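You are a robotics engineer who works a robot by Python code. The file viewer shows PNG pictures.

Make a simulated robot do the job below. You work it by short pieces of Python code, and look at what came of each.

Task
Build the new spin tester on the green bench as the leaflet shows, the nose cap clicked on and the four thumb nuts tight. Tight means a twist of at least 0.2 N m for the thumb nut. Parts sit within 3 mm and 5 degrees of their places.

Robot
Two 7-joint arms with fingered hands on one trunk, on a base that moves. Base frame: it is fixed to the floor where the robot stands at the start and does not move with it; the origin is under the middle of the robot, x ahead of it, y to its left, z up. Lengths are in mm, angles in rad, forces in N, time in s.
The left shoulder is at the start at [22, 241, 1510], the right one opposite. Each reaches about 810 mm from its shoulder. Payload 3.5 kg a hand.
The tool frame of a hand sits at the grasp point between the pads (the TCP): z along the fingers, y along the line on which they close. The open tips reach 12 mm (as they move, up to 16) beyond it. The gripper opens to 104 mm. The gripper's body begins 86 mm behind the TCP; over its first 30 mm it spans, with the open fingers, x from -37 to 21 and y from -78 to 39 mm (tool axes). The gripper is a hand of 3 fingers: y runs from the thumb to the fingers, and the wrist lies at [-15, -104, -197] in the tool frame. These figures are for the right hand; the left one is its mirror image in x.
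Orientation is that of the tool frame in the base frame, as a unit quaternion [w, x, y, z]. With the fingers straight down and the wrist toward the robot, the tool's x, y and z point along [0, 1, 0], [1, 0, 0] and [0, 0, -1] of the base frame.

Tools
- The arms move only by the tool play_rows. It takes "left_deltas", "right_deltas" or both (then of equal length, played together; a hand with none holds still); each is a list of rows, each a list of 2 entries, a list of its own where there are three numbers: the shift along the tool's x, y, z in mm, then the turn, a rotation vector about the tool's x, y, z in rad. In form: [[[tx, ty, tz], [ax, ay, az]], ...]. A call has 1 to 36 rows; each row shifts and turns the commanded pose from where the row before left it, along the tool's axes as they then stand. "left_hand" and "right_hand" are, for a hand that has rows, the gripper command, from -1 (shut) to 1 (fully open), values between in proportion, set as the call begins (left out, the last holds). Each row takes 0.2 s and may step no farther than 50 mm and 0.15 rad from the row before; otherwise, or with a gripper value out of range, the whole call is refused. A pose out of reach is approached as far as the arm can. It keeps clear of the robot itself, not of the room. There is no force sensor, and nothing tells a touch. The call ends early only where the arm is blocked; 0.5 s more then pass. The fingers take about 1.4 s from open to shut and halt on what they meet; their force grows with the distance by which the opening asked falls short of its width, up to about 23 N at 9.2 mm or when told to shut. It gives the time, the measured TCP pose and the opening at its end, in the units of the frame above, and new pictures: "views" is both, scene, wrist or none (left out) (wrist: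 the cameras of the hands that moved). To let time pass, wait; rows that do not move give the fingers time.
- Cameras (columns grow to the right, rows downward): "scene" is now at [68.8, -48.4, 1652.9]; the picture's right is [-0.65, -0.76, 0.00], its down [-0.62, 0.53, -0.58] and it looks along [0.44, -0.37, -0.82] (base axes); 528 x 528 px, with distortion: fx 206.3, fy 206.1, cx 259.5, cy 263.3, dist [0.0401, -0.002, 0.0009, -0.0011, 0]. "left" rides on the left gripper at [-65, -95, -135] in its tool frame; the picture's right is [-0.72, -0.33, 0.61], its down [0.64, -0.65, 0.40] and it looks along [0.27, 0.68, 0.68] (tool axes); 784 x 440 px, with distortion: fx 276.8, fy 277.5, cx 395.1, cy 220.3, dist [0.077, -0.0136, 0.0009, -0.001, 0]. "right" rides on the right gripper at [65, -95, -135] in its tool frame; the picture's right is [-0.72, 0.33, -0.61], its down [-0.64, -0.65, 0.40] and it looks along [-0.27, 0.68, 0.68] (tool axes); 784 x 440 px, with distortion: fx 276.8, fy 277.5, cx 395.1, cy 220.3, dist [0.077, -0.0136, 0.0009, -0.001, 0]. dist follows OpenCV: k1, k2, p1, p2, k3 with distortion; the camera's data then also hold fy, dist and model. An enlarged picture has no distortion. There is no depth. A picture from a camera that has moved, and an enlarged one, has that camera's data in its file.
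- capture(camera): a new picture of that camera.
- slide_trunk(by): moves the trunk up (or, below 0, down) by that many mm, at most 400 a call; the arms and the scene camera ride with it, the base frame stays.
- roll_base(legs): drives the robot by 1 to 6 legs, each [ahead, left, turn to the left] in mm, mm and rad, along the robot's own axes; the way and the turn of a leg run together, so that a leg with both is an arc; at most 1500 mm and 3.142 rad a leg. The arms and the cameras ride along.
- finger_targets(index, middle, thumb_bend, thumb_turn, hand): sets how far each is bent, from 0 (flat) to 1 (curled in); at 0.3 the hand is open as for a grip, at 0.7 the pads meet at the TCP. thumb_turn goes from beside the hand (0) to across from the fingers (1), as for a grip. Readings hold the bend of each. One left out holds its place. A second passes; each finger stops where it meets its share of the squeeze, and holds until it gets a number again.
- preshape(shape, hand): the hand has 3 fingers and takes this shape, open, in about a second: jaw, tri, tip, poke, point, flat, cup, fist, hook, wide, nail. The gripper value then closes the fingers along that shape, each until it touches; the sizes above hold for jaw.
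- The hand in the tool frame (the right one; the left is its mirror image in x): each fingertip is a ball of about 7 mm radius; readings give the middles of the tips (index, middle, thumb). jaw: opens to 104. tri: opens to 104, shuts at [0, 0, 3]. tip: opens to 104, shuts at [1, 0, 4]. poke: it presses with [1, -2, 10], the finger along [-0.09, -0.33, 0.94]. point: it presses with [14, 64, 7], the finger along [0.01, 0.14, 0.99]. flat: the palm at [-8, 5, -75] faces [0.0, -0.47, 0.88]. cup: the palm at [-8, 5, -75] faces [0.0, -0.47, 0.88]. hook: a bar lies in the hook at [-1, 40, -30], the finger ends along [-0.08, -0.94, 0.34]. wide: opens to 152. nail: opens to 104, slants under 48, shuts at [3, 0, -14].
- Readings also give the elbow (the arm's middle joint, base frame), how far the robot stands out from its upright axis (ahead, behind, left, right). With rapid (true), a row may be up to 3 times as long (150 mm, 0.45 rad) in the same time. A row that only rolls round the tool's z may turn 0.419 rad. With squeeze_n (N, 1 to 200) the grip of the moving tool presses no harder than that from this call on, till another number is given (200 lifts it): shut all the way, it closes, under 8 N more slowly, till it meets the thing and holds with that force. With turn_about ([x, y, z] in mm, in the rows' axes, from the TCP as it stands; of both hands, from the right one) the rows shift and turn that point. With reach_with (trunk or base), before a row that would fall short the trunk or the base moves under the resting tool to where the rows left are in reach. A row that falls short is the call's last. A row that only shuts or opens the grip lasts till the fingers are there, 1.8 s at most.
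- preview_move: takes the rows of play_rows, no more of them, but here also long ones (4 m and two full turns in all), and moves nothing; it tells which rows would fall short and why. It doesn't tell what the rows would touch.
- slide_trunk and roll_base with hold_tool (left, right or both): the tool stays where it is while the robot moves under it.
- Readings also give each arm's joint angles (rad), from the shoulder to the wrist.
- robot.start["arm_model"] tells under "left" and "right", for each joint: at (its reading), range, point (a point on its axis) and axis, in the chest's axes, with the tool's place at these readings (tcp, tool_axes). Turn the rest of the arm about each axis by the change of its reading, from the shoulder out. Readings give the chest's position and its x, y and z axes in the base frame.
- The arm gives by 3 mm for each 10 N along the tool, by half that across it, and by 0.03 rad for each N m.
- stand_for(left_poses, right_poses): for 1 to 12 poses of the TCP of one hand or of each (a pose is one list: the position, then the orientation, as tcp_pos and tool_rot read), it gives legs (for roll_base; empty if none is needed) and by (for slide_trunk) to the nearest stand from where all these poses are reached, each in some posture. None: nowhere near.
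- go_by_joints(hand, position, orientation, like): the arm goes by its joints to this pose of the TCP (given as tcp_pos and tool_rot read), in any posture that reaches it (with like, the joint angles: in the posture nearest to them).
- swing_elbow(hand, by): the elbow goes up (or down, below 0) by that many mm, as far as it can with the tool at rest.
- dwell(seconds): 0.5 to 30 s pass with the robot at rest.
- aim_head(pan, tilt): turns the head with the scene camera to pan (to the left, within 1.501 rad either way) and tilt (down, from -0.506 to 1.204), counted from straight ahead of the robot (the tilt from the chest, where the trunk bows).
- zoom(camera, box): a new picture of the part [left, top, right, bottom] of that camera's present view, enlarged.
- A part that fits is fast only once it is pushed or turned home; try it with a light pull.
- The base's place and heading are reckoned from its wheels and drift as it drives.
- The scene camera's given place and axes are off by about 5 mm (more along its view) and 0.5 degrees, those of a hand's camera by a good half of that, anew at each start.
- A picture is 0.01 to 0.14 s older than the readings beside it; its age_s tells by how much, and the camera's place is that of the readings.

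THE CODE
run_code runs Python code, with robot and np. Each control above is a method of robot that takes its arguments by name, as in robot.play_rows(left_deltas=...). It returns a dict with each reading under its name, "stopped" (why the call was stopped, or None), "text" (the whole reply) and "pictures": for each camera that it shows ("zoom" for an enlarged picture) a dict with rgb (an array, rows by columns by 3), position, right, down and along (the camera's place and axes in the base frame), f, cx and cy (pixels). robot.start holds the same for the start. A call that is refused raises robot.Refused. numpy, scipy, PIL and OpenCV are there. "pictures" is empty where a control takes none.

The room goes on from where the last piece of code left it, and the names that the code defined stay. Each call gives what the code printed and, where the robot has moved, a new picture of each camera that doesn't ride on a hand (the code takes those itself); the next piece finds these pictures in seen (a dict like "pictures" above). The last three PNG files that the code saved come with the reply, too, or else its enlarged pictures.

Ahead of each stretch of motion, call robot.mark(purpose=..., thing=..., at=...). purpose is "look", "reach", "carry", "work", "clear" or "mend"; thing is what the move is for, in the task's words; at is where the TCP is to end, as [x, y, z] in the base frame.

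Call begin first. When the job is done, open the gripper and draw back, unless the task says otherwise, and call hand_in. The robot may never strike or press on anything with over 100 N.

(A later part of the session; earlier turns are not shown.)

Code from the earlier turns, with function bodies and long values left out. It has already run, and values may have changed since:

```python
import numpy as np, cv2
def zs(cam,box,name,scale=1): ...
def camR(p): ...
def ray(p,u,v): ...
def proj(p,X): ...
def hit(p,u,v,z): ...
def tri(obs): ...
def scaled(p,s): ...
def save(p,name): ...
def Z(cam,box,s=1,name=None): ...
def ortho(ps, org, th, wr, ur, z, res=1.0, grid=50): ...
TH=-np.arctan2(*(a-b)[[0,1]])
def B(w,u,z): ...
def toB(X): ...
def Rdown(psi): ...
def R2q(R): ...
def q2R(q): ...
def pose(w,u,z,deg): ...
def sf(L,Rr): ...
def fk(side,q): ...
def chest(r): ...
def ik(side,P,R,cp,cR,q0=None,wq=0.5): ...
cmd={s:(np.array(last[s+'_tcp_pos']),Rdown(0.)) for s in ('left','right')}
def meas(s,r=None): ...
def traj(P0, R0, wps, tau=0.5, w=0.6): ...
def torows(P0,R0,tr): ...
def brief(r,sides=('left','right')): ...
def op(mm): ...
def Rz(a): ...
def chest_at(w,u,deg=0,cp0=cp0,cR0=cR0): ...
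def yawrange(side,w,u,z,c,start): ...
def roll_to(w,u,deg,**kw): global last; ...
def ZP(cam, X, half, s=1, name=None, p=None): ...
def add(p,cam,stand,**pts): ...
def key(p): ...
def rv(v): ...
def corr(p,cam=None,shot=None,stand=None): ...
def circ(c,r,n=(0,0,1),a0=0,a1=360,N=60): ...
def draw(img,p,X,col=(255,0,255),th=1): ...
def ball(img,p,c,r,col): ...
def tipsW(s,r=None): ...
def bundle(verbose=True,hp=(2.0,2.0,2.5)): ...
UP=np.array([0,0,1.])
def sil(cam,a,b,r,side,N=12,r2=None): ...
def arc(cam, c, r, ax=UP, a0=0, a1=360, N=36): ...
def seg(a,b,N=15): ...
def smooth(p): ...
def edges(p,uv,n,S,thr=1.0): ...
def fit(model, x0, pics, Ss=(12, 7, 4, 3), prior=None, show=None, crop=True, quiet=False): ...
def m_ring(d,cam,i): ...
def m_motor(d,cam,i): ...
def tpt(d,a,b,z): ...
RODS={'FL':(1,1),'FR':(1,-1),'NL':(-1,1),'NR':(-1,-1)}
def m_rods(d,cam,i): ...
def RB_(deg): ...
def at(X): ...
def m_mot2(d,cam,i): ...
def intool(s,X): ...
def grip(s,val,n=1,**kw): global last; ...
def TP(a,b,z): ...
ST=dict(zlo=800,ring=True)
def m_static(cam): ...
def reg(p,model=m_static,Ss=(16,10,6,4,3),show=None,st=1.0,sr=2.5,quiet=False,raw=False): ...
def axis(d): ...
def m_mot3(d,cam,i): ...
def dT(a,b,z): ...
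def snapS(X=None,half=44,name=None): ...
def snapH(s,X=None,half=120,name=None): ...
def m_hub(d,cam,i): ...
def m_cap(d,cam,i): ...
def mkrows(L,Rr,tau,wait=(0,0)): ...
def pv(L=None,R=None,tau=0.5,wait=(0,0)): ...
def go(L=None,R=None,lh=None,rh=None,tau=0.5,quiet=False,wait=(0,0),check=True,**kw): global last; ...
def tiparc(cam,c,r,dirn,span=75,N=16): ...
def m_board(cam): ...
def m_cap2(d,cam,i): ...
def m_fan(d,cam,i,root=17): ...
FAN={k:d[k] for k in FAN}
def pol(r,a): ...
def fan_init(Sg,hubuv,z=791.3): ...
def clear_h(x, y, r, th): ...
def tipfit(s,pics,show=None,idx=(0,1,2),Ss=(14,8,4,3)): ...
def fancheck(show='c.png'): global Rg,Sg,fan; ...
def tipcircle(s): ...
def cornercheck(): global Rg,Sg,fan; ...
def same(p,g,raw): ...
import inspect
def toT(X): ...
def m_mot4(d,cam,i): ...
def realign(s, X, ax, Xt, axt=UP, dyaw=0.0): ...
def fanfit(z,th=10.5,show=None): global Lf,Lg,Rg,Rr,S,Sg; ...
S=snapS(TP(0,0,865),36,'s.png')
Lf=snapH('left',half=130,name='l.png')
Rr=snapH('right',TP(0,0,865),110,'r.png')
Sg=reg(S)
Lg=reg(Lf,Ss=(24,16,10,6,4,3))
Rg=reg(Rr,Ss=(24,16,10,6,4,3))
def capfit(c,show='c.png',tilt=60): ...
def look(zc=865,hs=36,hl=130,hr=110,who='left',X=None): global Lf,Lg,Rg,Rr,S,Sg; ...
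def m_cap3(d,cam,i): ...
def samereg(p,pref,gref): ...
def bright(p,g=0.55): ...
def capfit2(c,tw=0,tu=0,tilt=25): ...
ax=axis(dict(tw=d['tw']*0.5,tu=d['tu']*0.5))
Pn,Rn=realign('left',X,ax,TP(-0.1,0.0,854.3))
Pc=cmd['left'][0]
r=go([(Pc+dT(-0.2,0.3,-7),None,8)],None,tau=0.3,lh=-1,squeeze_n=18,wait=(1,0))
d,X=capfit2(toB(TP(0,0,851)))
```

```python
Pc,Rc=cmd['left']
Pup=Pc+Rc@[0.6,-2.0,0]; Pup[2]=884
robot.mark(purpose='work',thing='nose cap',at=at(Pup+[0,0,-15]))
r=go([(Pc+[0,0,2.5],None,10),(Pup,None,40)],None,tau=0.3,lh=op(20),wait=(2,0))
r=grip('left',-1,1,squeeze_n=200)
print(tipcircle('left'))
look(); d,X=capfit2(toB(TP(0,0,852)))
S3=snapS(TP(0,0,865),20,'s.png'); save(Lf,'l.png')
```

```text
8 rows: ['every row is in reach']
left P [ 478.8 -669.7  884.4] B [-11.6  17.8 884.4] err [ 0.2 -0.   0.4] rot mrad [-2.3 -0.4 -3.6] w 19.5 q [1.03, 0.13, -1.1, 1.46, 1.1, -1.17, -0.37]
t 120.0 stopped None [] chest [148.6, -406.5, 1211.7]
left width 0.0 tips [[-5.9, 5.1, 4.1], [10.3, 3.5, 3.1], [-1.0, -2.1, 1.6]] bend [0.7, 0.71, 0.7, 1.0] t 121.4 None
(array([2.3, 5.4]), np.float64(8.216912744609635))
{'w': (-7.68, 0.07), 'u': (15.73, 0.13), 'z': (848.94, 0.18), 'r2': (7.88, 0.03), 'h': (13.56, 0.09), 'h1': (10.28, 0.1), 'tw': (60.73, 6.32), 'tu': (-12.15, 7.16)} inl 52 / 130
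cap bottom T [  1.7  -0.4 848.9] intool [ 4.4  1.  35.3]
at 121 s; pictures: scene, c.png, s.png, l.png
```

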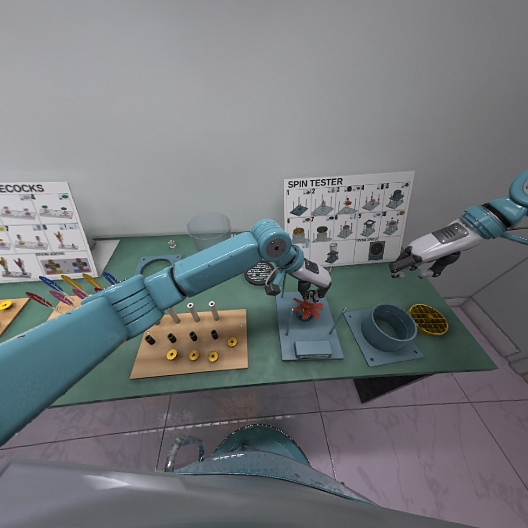

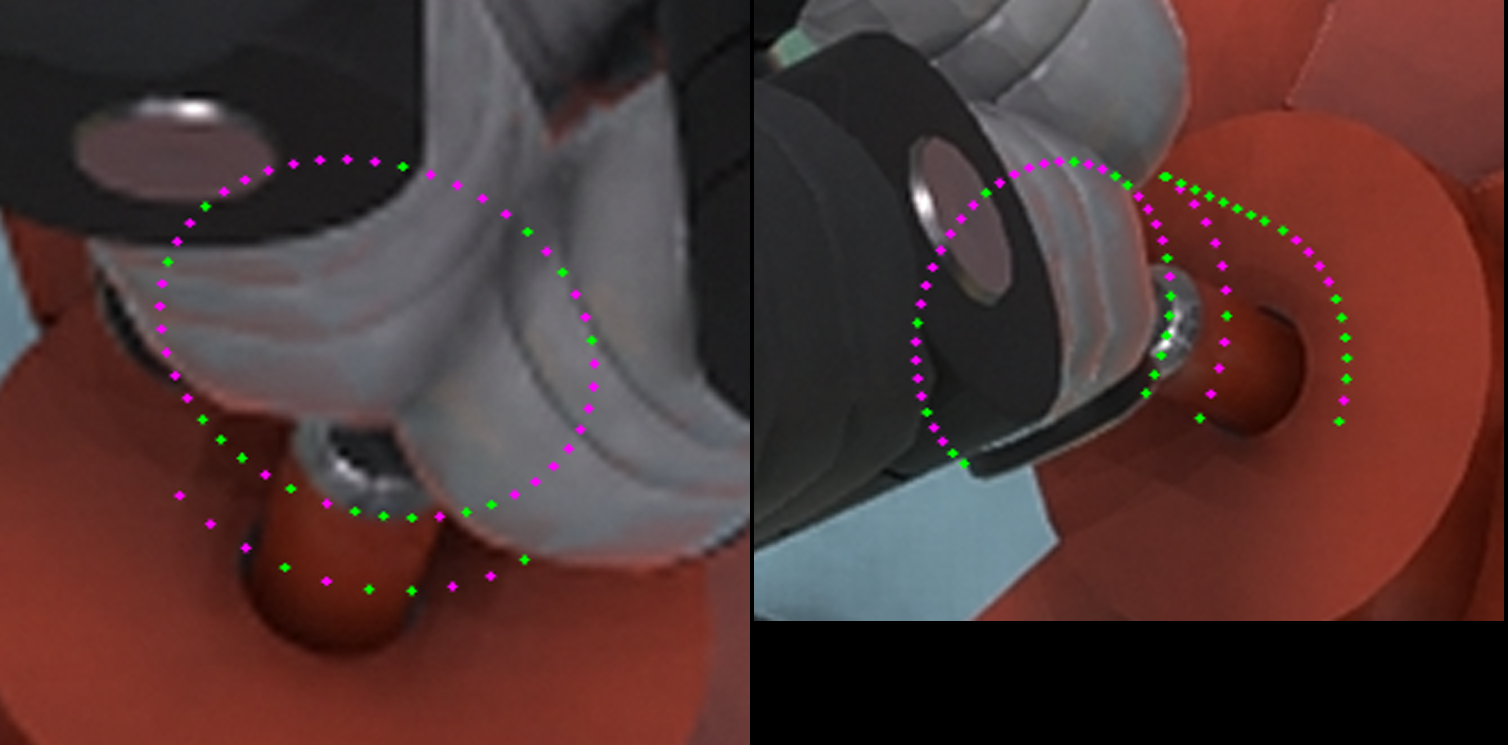

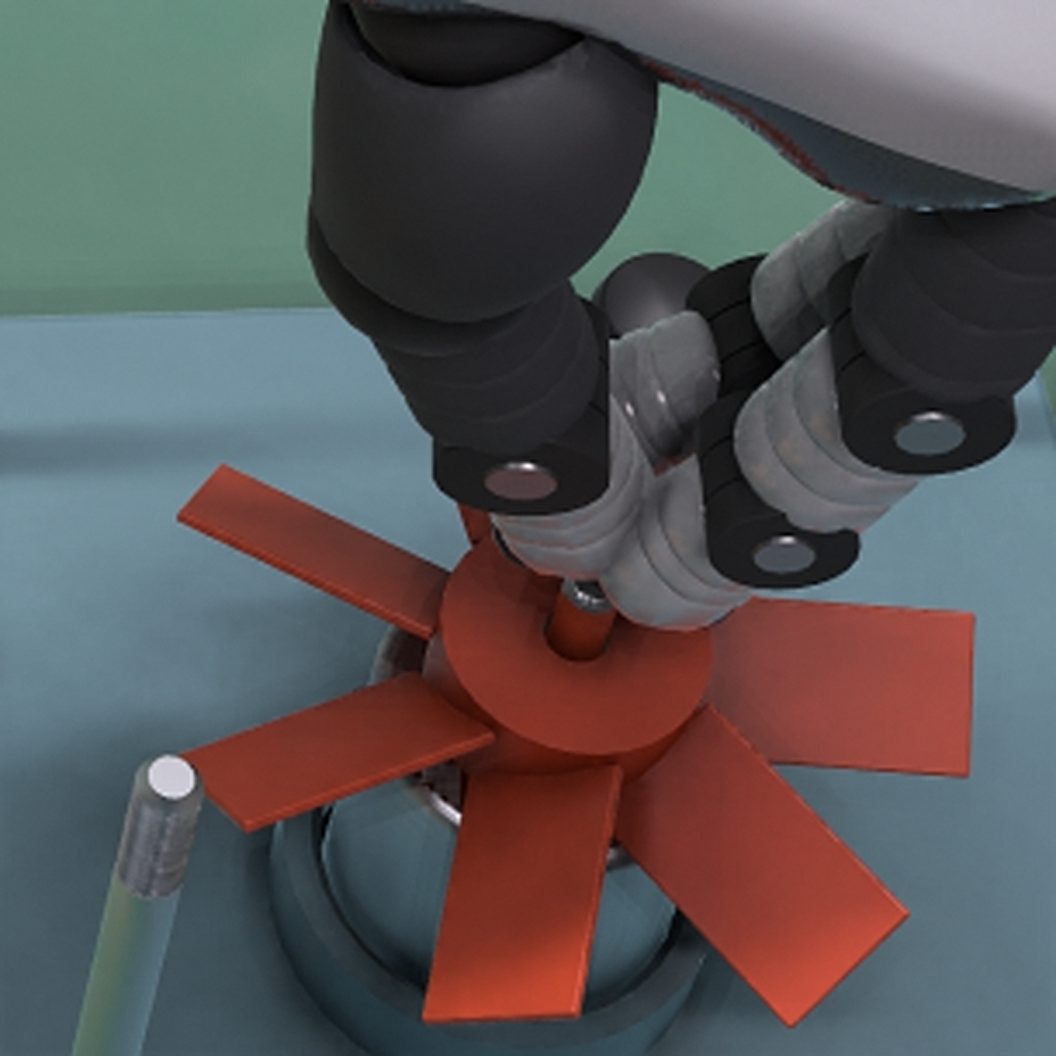

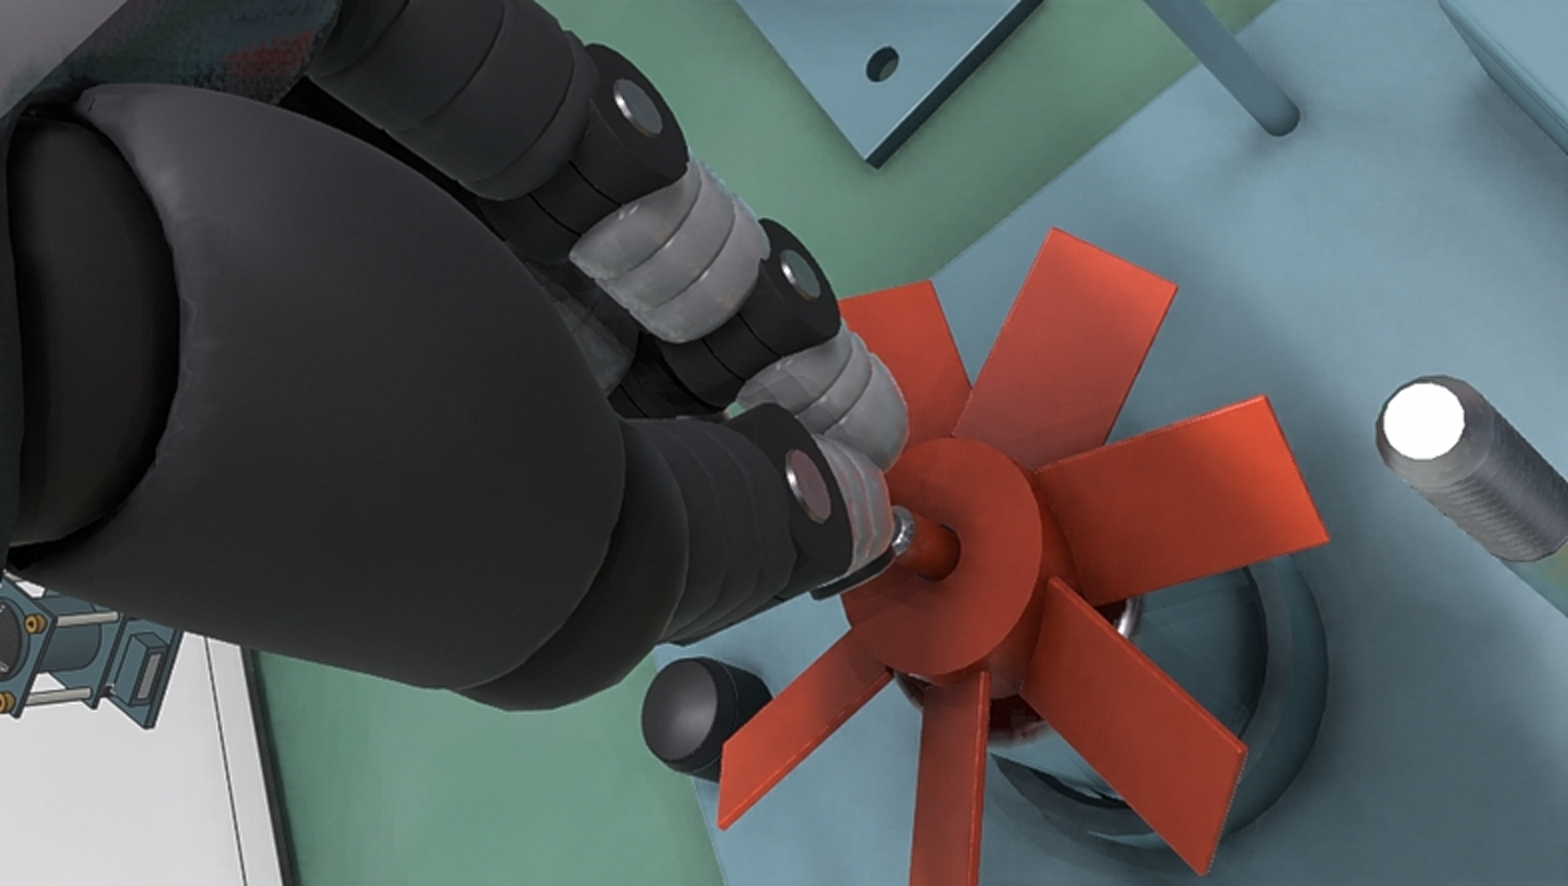

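```python
ST['more']=[]
look(hs=44,hl=200,hr=150)
c=toB(TP(0,0,850))
FANP=fit(m_fan,dict(w=c[0],u=c[1],z=850,th=6,tw=0,tu=0),[Sg,Rg,Lg],Ss=(24,14,8,5,3),prior=dict(tw=200,tu=200))
save(S,'s.png'); save(Lf,'l.png'); save(Rr,'r.png')
```

```text
{'w': (-9.48, 0.02), 'u': (15.84, 0.02), 'z': (849.97, 0.03), 'th': (3.8, 0.04), 'tw': (-0.0, 1.21), 'tu': (-1.89, 1.43)} inl 435 / 531
at 121 s; pictures: s.png, l.png, r.png
```

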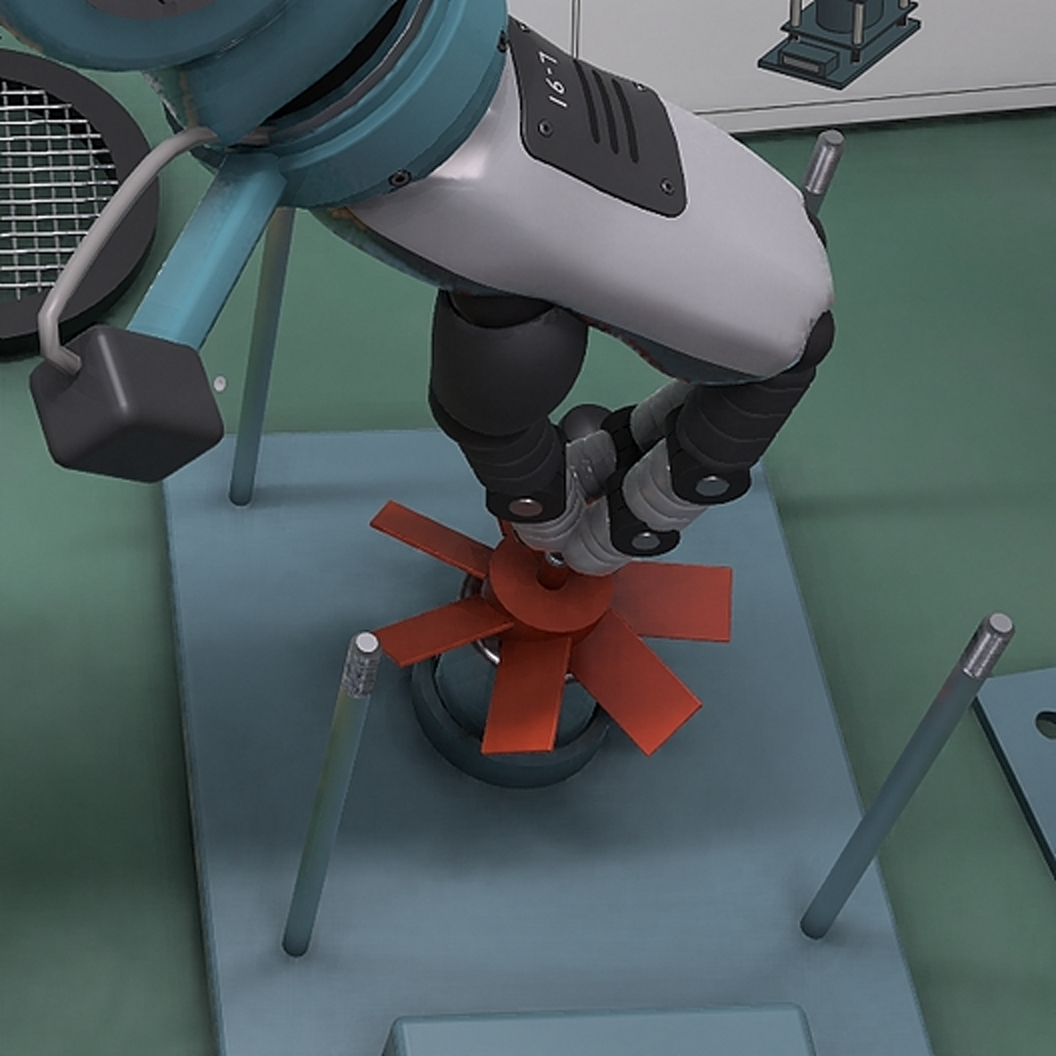

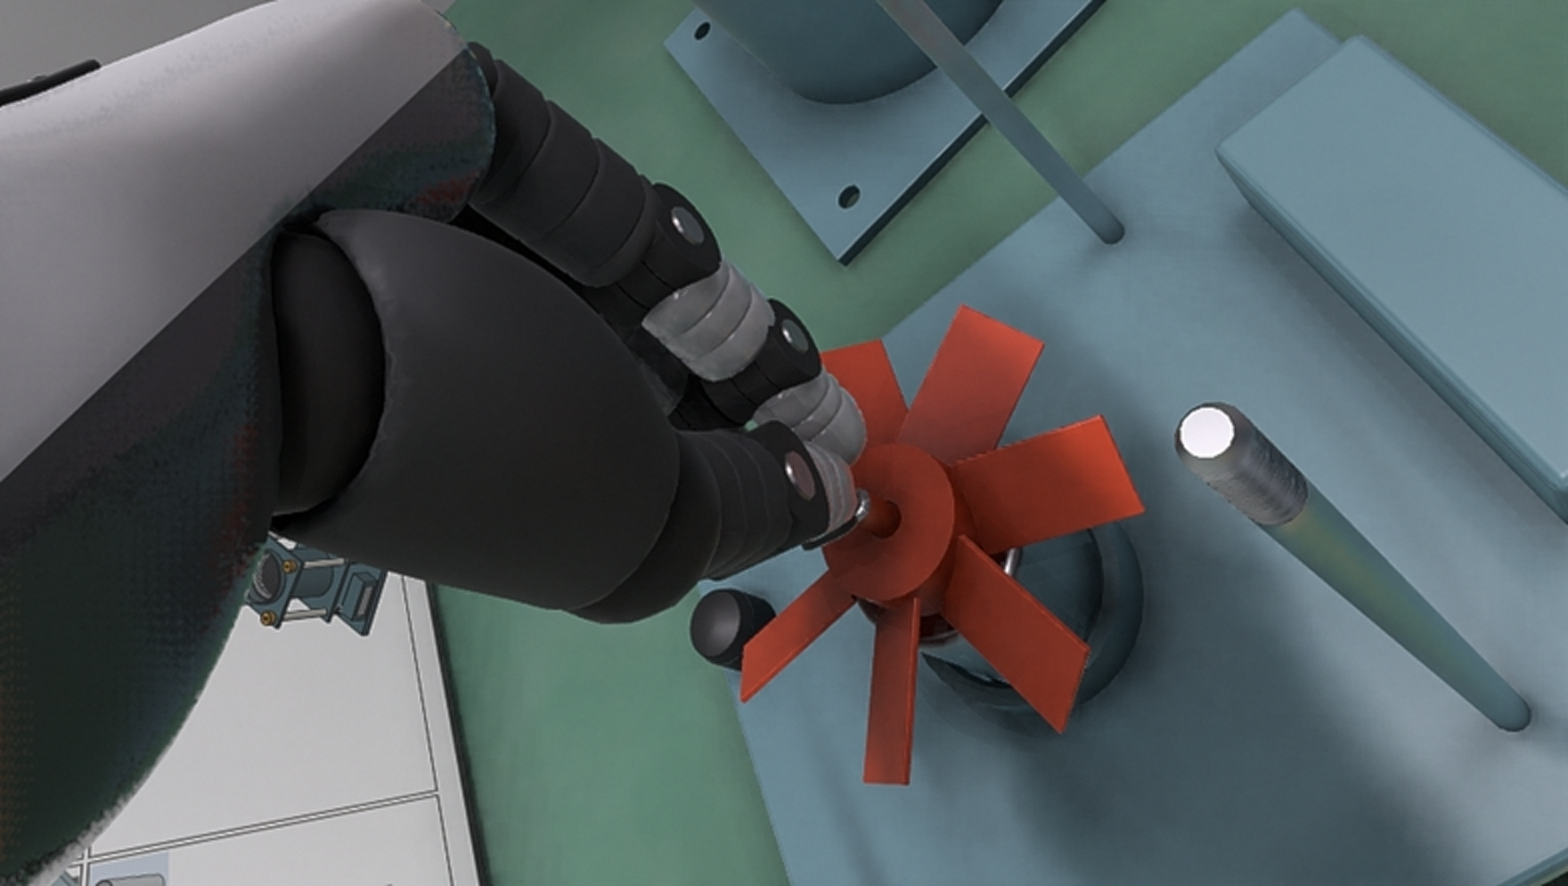

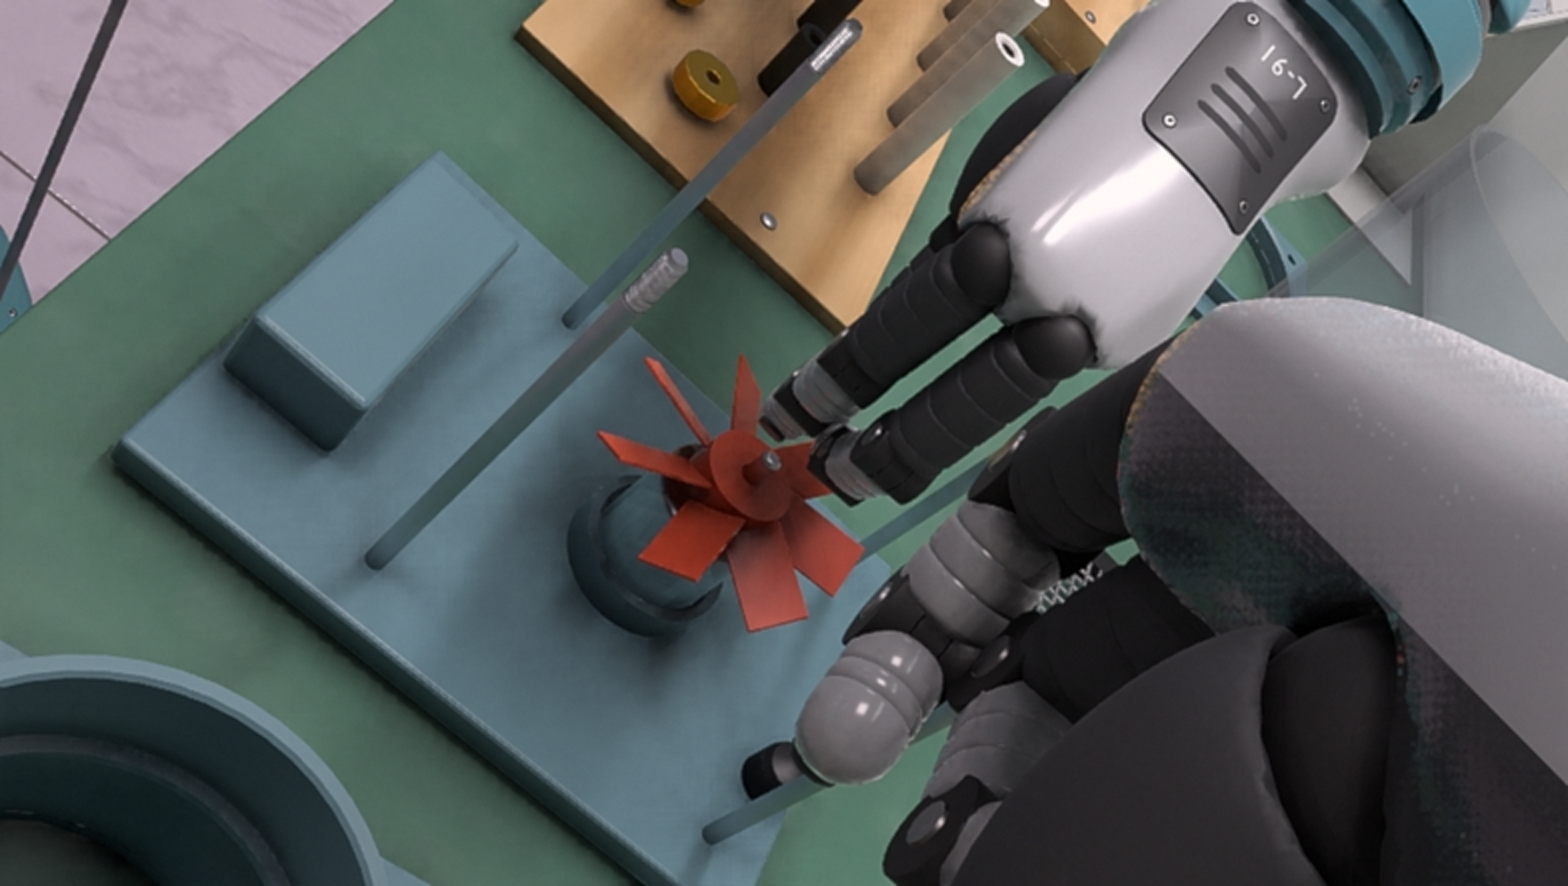

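```python
c=toB(hit(Lg,716,627,806.5)); print(toT(B(*c)))
def m_cap4(d,cam,i):
    P=lambda h:B(d['w'],d['u'],d['z']+h)
    return [arc(cam,P(13.55),7.8,UP,0,350,36),arc(cam,P(0),8.83,UP,-85,85,12)]+[sil(cam,P(0.5),P(9),8.83,s,8) for s in (-1,1)]
Lz=ZP('left',B(*c),66,2); Lzg=samereg(Lz,Lf,Lg); Rz=ZP('right',B(*c),66,2); Rzg=samereg(Rz,Rr,Rg); Sz=ZP('scene',B(*c),20,2); Szg=samereg(Sz,S,Sg)
d=fit(m_cap4,dict(w=c[0],u=c[1],z=792.6),[Lzg,Rzg],Ss=(20,12,7,4,3),prior=dict(z=.1),show='c.png')
CAP2=B(d['w'],d['u'],792.6); print('cap',toT(CAP2))
# joints of the left hand: scene px / left px
J={'iPIP':((712,485),(686,223)),'iDIP':((645,540),(791,335)),'tIP':((526,507),(797,470))}
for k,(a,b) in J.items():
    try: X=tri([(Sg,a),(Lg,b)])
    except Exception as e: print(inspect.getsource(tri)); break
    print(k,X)
```

```text
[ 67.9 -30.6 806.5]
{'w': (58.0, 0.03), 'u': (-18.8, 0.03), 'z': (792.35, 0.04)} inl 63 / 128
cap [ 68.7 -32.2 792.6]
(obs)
at 121 s; pictures: c.png
```

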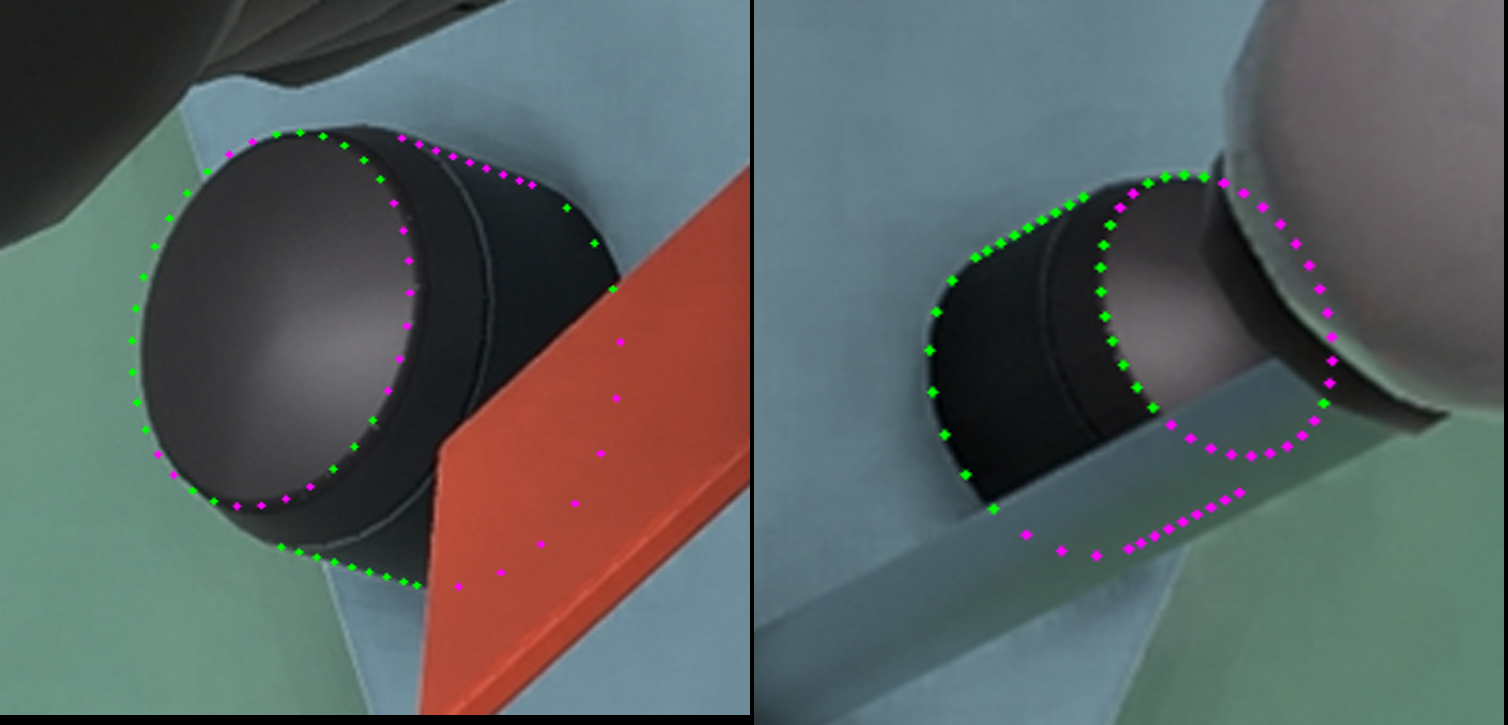

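```python
J={'iPIP':[(Sg,712,485),(Lg,686,223)],'iDIP':[(Sg,645,540),(Lg,791,335)],'tIP':[(Sg,526,507),(Lg,797,470)],
   'iMCP':[(Sg,800,345),(Rg,975,262)],'mPIPpin':[(Rg,877,433),(Sg,640,425)],'cube':[(Sg,125,405),(Lg,784,440)]}
for k,o in J.items():
    X,e=tri(o); print(k,intool('left',X),e)
HB=dict( # left hand, jaw shut: capsules (a,b,r)
 i3=([-6,5,4],[-7,19,-14],7.5), i2=([-7,19,-14],[-9,34,-33],8.5), i1=([-9,34,-33],[-8,30,-72],9.5),
 m3=([10.3,3.5,3],[12,19,-14],7.5), m2=([12,19,-14],[15,36,-33],8.5), m1=([15,36,-33],[16,32,-76],9.5),
 t3=([-1,-2,2],[-1,-18,-20],8), t2=([-1,-18,-20],[-2,-32,-50],10), t1=([-2,-32,-58],[-2,-36,-85],19),
 p1=([-6,20,-88],[-4,-60,-145],17), p2=([14,22,-90],[22,-60,-145],17), w=([12,-65,-150],[15,-104,-197],32),
 cam=([-65,-95,-135],[-78,-105,-150],20), br=([-72,-100,-145],[-10,-95,-170],9))
def drawcaps(p,caps,P,R,name):
    im=p['rgb'].copy()
    for k,(a,b,r) in caps.items():
        a=P+R@np.array(a,float); b=P+R@np.array(b,float)
        for c in (a,b):
            v=p['position']-c
            if np.linalg.norm(v)<r+15: continue
            v/=np.linalg.norm(v); e1=np.cross(v,[0.3,0.2,1]); e1/=np.linalg.norm(e1); e2=np.cross(v,e1); t=np.linspace(0,6.3,30)
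            uv=proj(p,c+r*(np.outer(np.cos(t),e1)+np.outer(np.sin(t),e2)))
            if np.abs(uv).max()<4000 and (c-p['position'])@p['along']>r: cv2.polylines(im,[np.round(uv).astype(np.int32)],False,(255,255,0),1,cv2.LINE_AA)
    save(im,name)
P,R=meas('left')
drawcaps(Sg,HB,P,R,'s.png'); drawcaps(Lg,HB,P,R,'l.png'); drawcaps(Rg,HB,P,R,'r.png')
```

```text
iPIP [-16.4  20.7 -31.3] [0.1 0.1]
iDIP [-14.   11.7  -7.8] [0.1 0.1]
tIP [ -9.5 -13.8 -15.5] [0.1 0.1]
iMCP [-12.5  30.3 -74. ] [0.2 0.2]
mPIPpin [ 10.1  14.6 -14.7] [0.1 0.1]
cube [ -71.9 -105.6 -148.7] [0.7 0.7]
at 121 s; pictures: s.png, l.png, r.png
```

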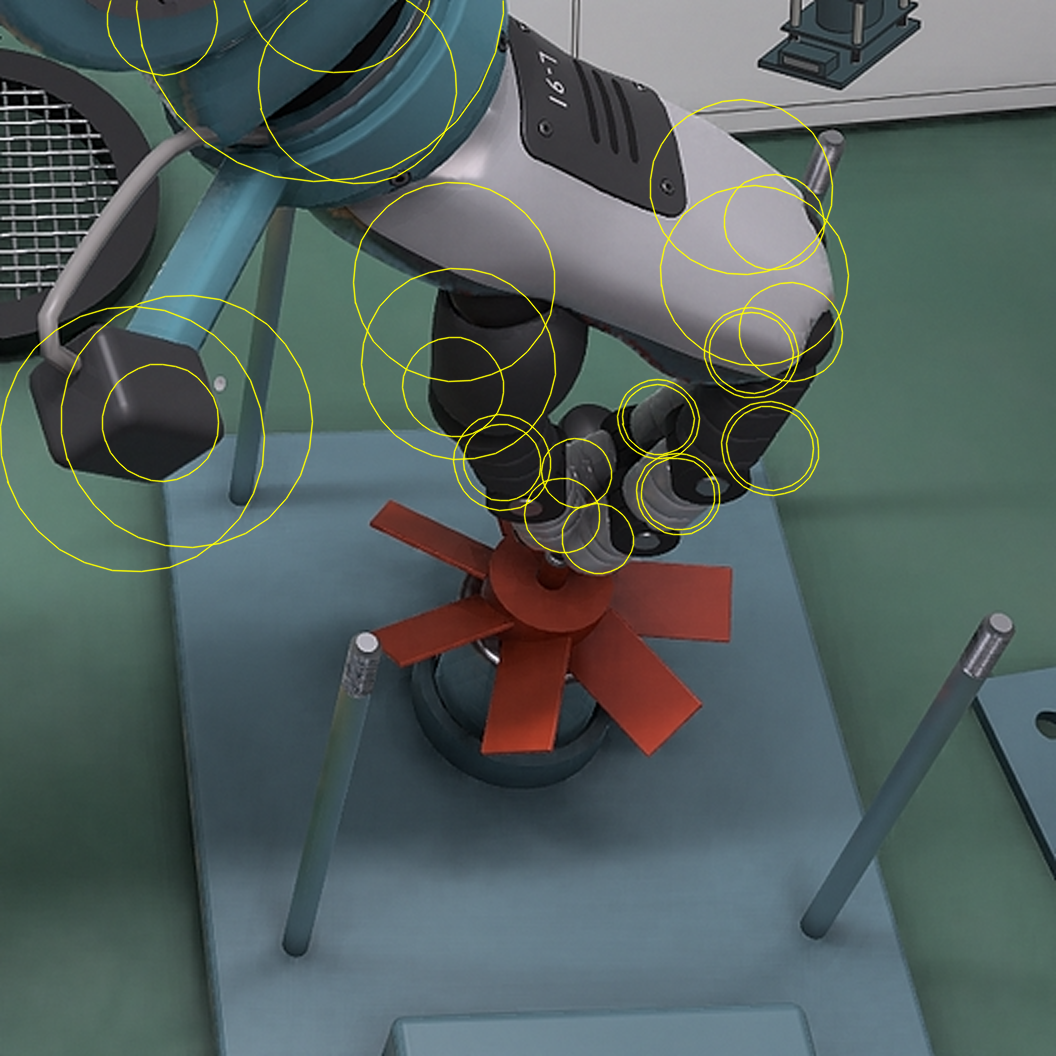

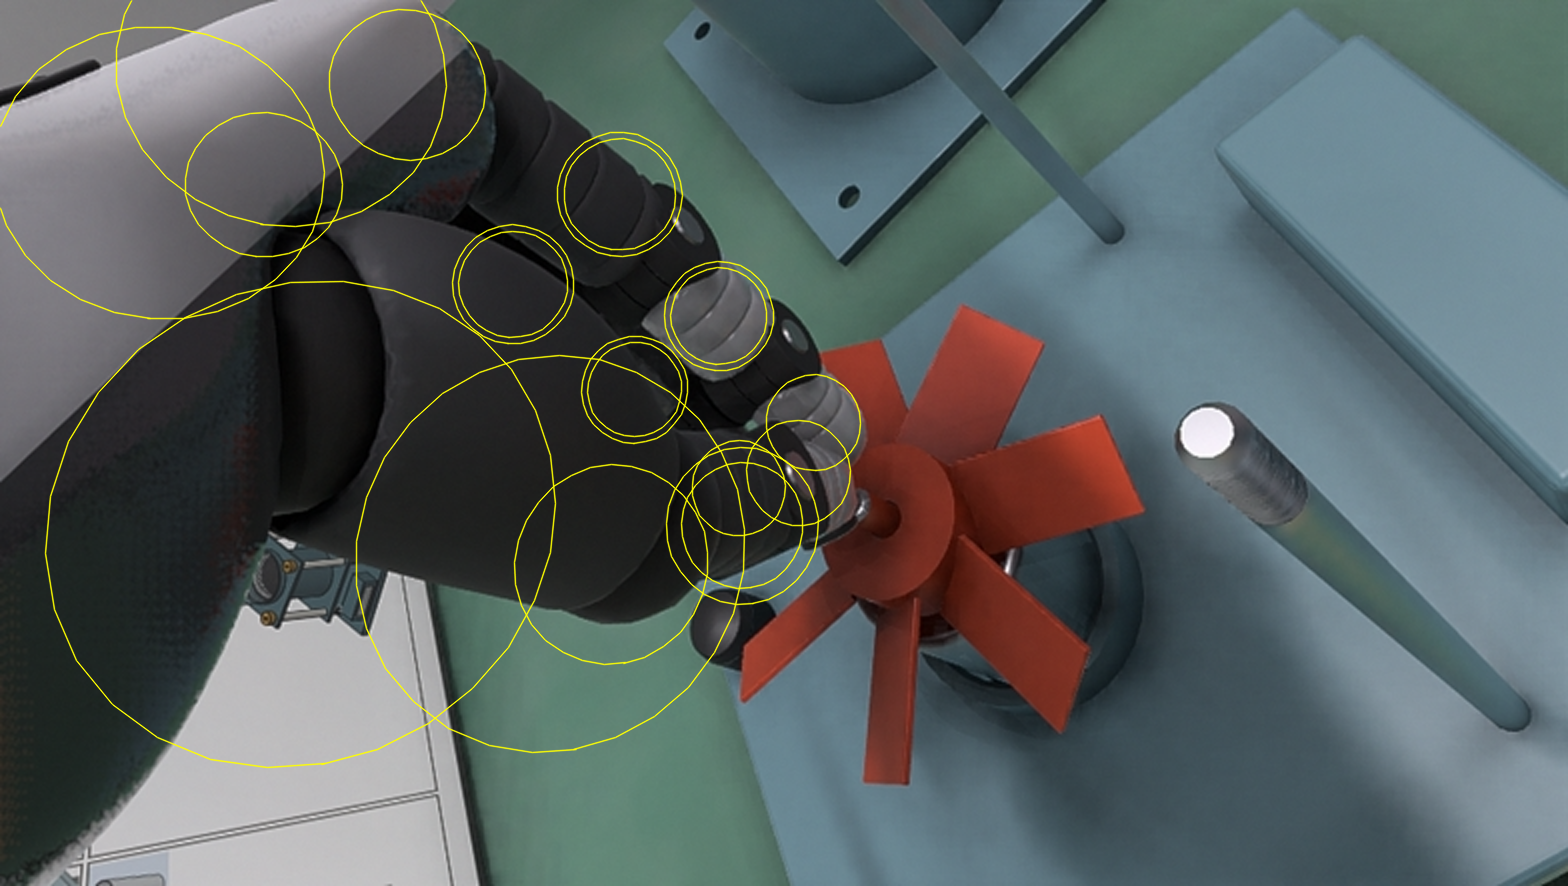

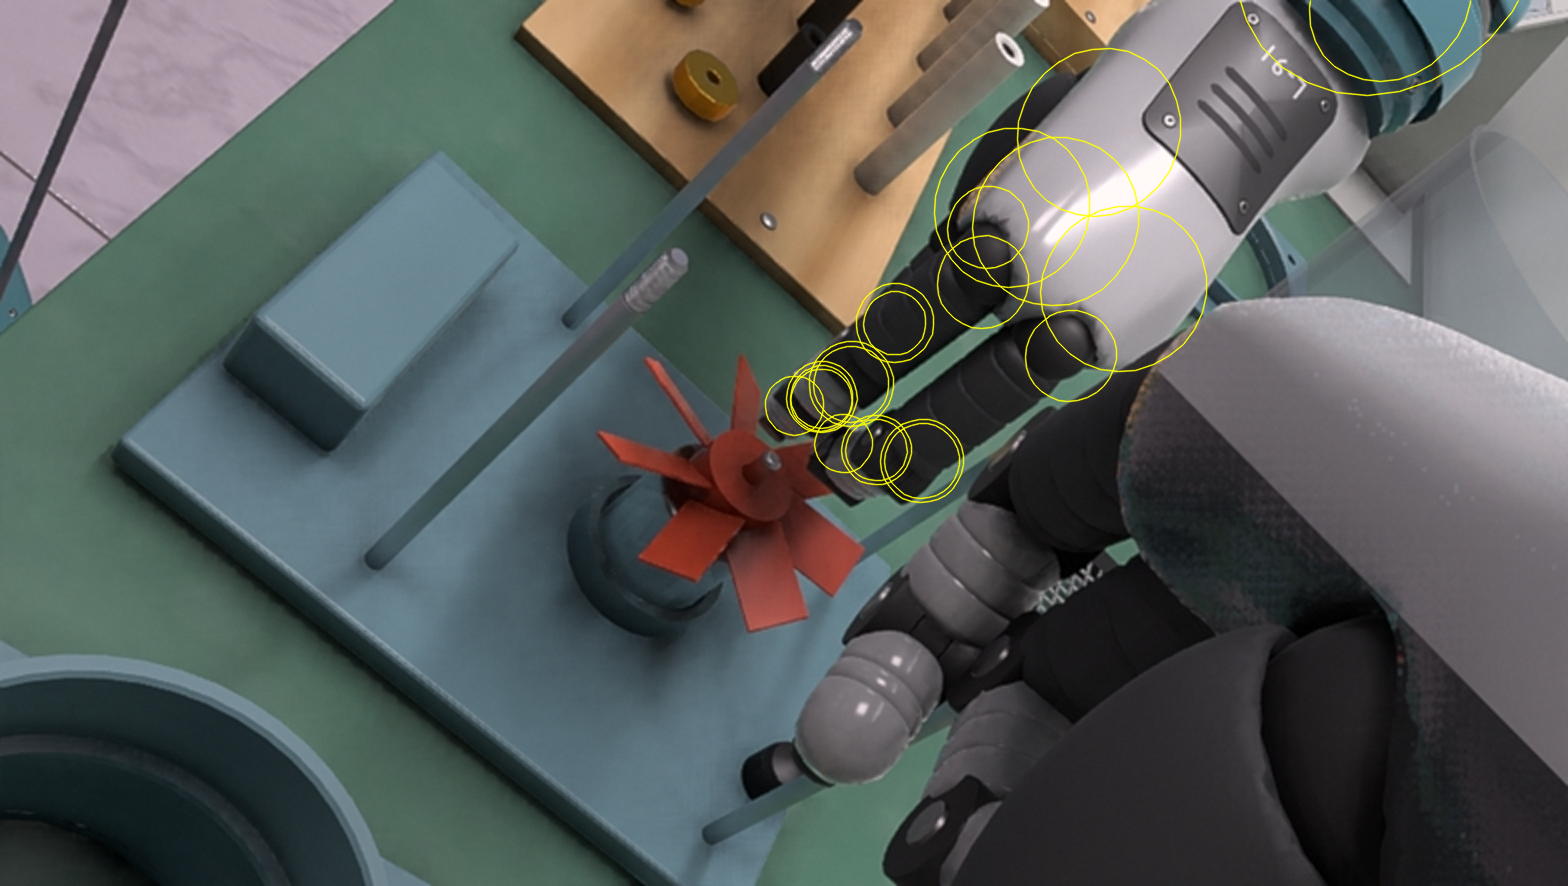

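```python
def handcaps(side,half):
    # half = distance of the tip centres from the TCP along y
    f=half-5.; t=half-2.
    i=[[-6,5+f,4],[-7,12+.88*f,-8],[-9,21+.55*f,-31],[-12,28,-73]]
    m=[[11,5+f,4],[13,12+.88*f,-9],[15,23+.55*f,-33],[14,31,-79]]
    h=[[0,-2-t,2.5],[-1,-14-.8*t,-15.5],[-2,-28-.42*t,-46],[-2,-27-.1*t,-76]]
    C=dict(i3=(i[0],i[1],8),i2=(i[1],i[2],9),i1=(i[2],i[3],10),m3=(m[0],m[1],8),m2=(m[1],m[2],9),m1=(m[2],m[3],10),
      t3=(h[0],h[1],9),t2=(h[1],h[2],10.5),t1=(np.array(h[2])+[0,0,-3],h[3],17),
      p1=([-6,20,-86],[-2,-60,-140],18),p2=([14,22,-90],[22,-60,-140],18),w=([12,-65,-155],[15,-104,-197],33),
      cam=([-70,-102,-144],[-74,-108,-152],19),br=([-72,-105,-150],[-10,-95,-175],9))
    if side=='right': C={k:(np.array(a)*[-1,1,1],np.array(b)*[-1,1,1],r) for k,(a,b,r) in C.items()}
    return C
def spheres(side,half):
    X=[];r=[];n=[]
    for k,(a,b,rr) in handcaps(side,half).items():
        N=int(np.linalg.norm(np.array(a,float)-b)/5)+2; X+=list(seg(np.array(a,float),np.array(b,float),N)); r+=[rr]*N; n+=[k]*N
    return np.array(X),np.array(r),n
def dcyl(X,c,r,z0,z1):
    dr=np.linalg.norm(X[:,:2]-np.array(c)[:2],axis=1)-r; dz=np.maximum(z0-X[:,2],X[:,2]-z1)
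    return np.where((dr>0)&(dz>0),np.hypot(dr,dz),np.maximum(dr,dz))
OBS={k:(TP(a*59.94,b*59.94,0),3,792,932.4) for k,(a,b) in RODS.items()}
OBS['fan']=(TP(0,0,0),42.7,838,849); OBS['mot']=(TP(0,0,0),19,792,850); OBS['shaft']=(TP(0,0,0),9,850,864)
def clear(side,P,R,half,obs=None):
    X,r,n=spheres(side,half); X=P+X@R.T; out={}
    for k,o in (obs or OBS).items():
        dd=dcyl(X,*o)-r; j=dd.argmin(); out[k]=(round(float(dd[j]),1),n[j])
    return out
def RBt(yaw,roll=0,pitch=0): return RB_(yaw)@rv([0,np.radians(roll),0])@rv([np.radians(pitch),0,0])
print(RB_(-92)@[1,0,0], RBt(-92,10)@[0,0,-1])
res=[]
for yaw in range(-80,-25,5):
  for roll in (0,-4,-8):
    for pitch in (0,4,8):
        R=RBt(yaw,roll,pitch); P=CAP2+[0,0,8.4]-R@[3,-0.5,3.7]
        c=clear('left',P,R,19); k=min(c,key=lambda k:c[k][0]); res.append((c[k][0],yaw,roll,pitch,c['FR'],c['fan'],c['FL']))
for ro in (0,-4,-8):
  for pi in (0,4,8):
    print(max(x for x in res if x[2]==ro and x[3]==pi))
```

```text
[ 1.  -0.3  0. ] [-0.2  0.1  1. ]
(-9.5, -65, 0, 0, (-9.5, 'p1'), (-9.5, 't1'), (7.8, 'w'))
(-7.7, -60, 0, 4, (-7.3, 'p1'), (-7.7, 't1'), (18.7, 'w'))
(-5.3, -55, 0, 8, (-5.3, 'p1'), (-5.2, 't1'), (28.9, 'w'))
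(-4.9, -70, -4, 0, (-4.9, 'p1'), (-4.4, 't1'), (1.3, 'w'))
(-3.8, -65, -4, 4, (-2.7, 'p1'), (-3.8, 't1'), (11.5, 'w'))
(-2.1, -60, -4, 8, (-0.2, 'p1'), (-2.1, 't1'), (21.6, 'w'))
(-1.3, -70, -8, 0, (-1.3, 'i2'), (-1.2, 't1'), (-0.5, 'w'))
(-1.0, -65, -8, 4, (0.5, 'i3'), (-1.0, 't1'), (8.3, 'w'))
(0.3, -60, -8, 8, (1.9, 'i3'), (0.3, 't1'), (17.3, 'w'))
at 121 s; pictures: none, as the robot has not moved
```

```python
def handcaps(side,half):
    f=half-5.; t=half-2.
    i=[[-6,5+f,4],[-7,12+.88*f,-8],[-9,21+.55*f,-31],[-12,28,-73]]
    m=[[11,5+f,4],[13,12+.88*f,-9],[15,23+.55*f,-33],[14,31,-79]]
    h=[[0,-2-t,2.5],[-1,-14-.8*t,-15.5],[-2,-28-.42*t,-45],[-2,-26-.33*t,-58],[-2,-23-.1*t,-76]]
    C=dict(i3=(i[0],i[1],8),i2=(i[1],i[2],9),i1=(i[2],i[3],10),m3=(m[0],m[1],8),m2=(m[1],m[2],9),m1=(m[2],m[3],10),
      t3=(h[0],h[1],9),t2=(h[1],h[2],10.5),t1=(h[3],h[4],15),
      p1=([-6,20,-86],[-2,-60,-140],18),p2=([14,22,-90],[22,-60,-140],18),w=([12,-65,-155],[15,-104,-197],33),
      cam=([-70,-102,-144],[-74,-108,-152],19),br=([-72,-105,-150],[-10,-95,-175],9))
    if side=='right': C={k:(np.array(a)*[-1,1,1],np.array(b)*[-1,1,1],r) for k,(a,b,r) in C.items()}
    return C
P,R=meas('left'); C=handcaps('left',3)
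drawcaps(Sg,C,P,R,'s.png'); drawcaps(Lg,C,P,R,'l.png')
def fanpts(d):
    c=B(d['w'],d['u'],d['z']); out=[]
    for k in range(7):
        a=TH+np.radians(d['th']+k*360/7); er=np.array([np.cos(a),np.sin(a),0]); et=np.cross(UP,er)
        for r_ in np.arange(14,43,2.):
            for s in np.linspace(0,1,6): out.append(c+er*r_+et*FAN['hw']*(1-2*s)+UP*(FAN['zh']*(1-s)+FAN['zl']*s))
    return np.array(out)
from scipy.spatial import cKDTree
FT=cKDTree(fanpts(FANP)); O2={k:v for k,v in OBS.items() if k!='fan'}
def clr(side,P,R,half,path=(0,)):
    X,r,n=spheres(side,half); best={}
    for dz in path:
        Pp=P+(np.array([0,0,dz]) if np.isscalar(dz) else dz)
        c=clear(side,Pp,R,half,O2); dd=FT.query(Pp+X@R.T)[0]-r-0.7; c['fan']=(round(float(dd.min()),1),n[dd.argmin()])
        for k in c:
            if k not in best or c[k][0]<best[k][0]: best[k]=c[k]
    return best
res=[]
for yaw in range(-80,-5,5):
  for roll in (0,-4,-8,-12,-16):
    for pitch in (0,4,8):
        R=RBt(yaw,roll,pitch); P=CAP2+[0,0,8.6]-R@[3,-0.5,3.7]
        c=clr('left',P,R,18); k=min(c,key=lambda k:c[k][0]); res.append((c[k][0],yaw,roll,pitch,c['FR'],c['fan'],c['FL'],c['shaft']))
for ro in (0,-4,-8,-12,-16):
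  for pi in (0,4,8):
    print(max(x for x in res if x[2]==ro and x[3]==pi))
```

```text
(-2.1, -40, 0, 0, (-2.1, 'p1'), (-1.2, 't2'), (29.0, 'w'), (20.8, 't1'))
(-1.8, -40, 0, 4, (-1.8, 'p1'), (-0.7, 't2'), (31.7, 'w'), (25.1, 't1'))
(-0.1, -10, 0, 8, (0.7, 'p1'), (-0.1, 't2'), (52.2, 'p2'), (33.6, 't2'))
(0.2, -40, -4, 0, (4.5, 'p1'), (0.2, 't2'), (18.8, 'w'), (22.1, 't1'))
(2.5, -40, -4, 4, (5.2, 'p1'), (2.5, 't2'), (21.6, 'w'), (26.3, 't1'))
(3.6, -40, -4, 8, (5.9, 'p1'), (3.6, 't2'), (26.3, 'w'), (29.9, 't2'))
(0.2, -35, -8, 0, (11.0, 'i3'), (0.2, 't2'), (13.6, 'w'), (22.5, 't1'))
(2.3, -35, -8, 4, (10.9, 'i3'), (2.3, 't2'), (15.0, 'w'), (26.6, 't2'))
(4.4, -35, -8, 8, (10.6, 'i3'), (4.4, 't2'), (18.7, 'w'), (30.2, 't2'))
(-0.0, -30, -12, 0, (12.9, 'i3'), (-0.0, 't2'), (8.7, 'w'), (22.4, 't1'))
(2.1, -60, -12, 4, (2.1, 'i3'), (3.3, 't2'), (4.1, 'w'), (37.6, 't2'))
(3.9, -30, -12, 8, (12.3, 'i3'), (3.9, 't2'), (10.7, 'w'), (30.1, 't2'))
(-0.2, -20, -16, 0, (16.5, 'i3'), (-0.2, 't2'), (11.3, 'p2'), (20.5, 't1'))
(2.2, -60, -16, 4, (2.2, 'i3'), (5.3, 't2'), (3.5, 'w'), (40.3, 't2'))
(4.1, -50, -16, 8, (5.2, 'i3'), (4.1, 't2'), (6.2, 'w'), (38.1, 't2'))
at 121 s; pictures: s.png, l.png
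```

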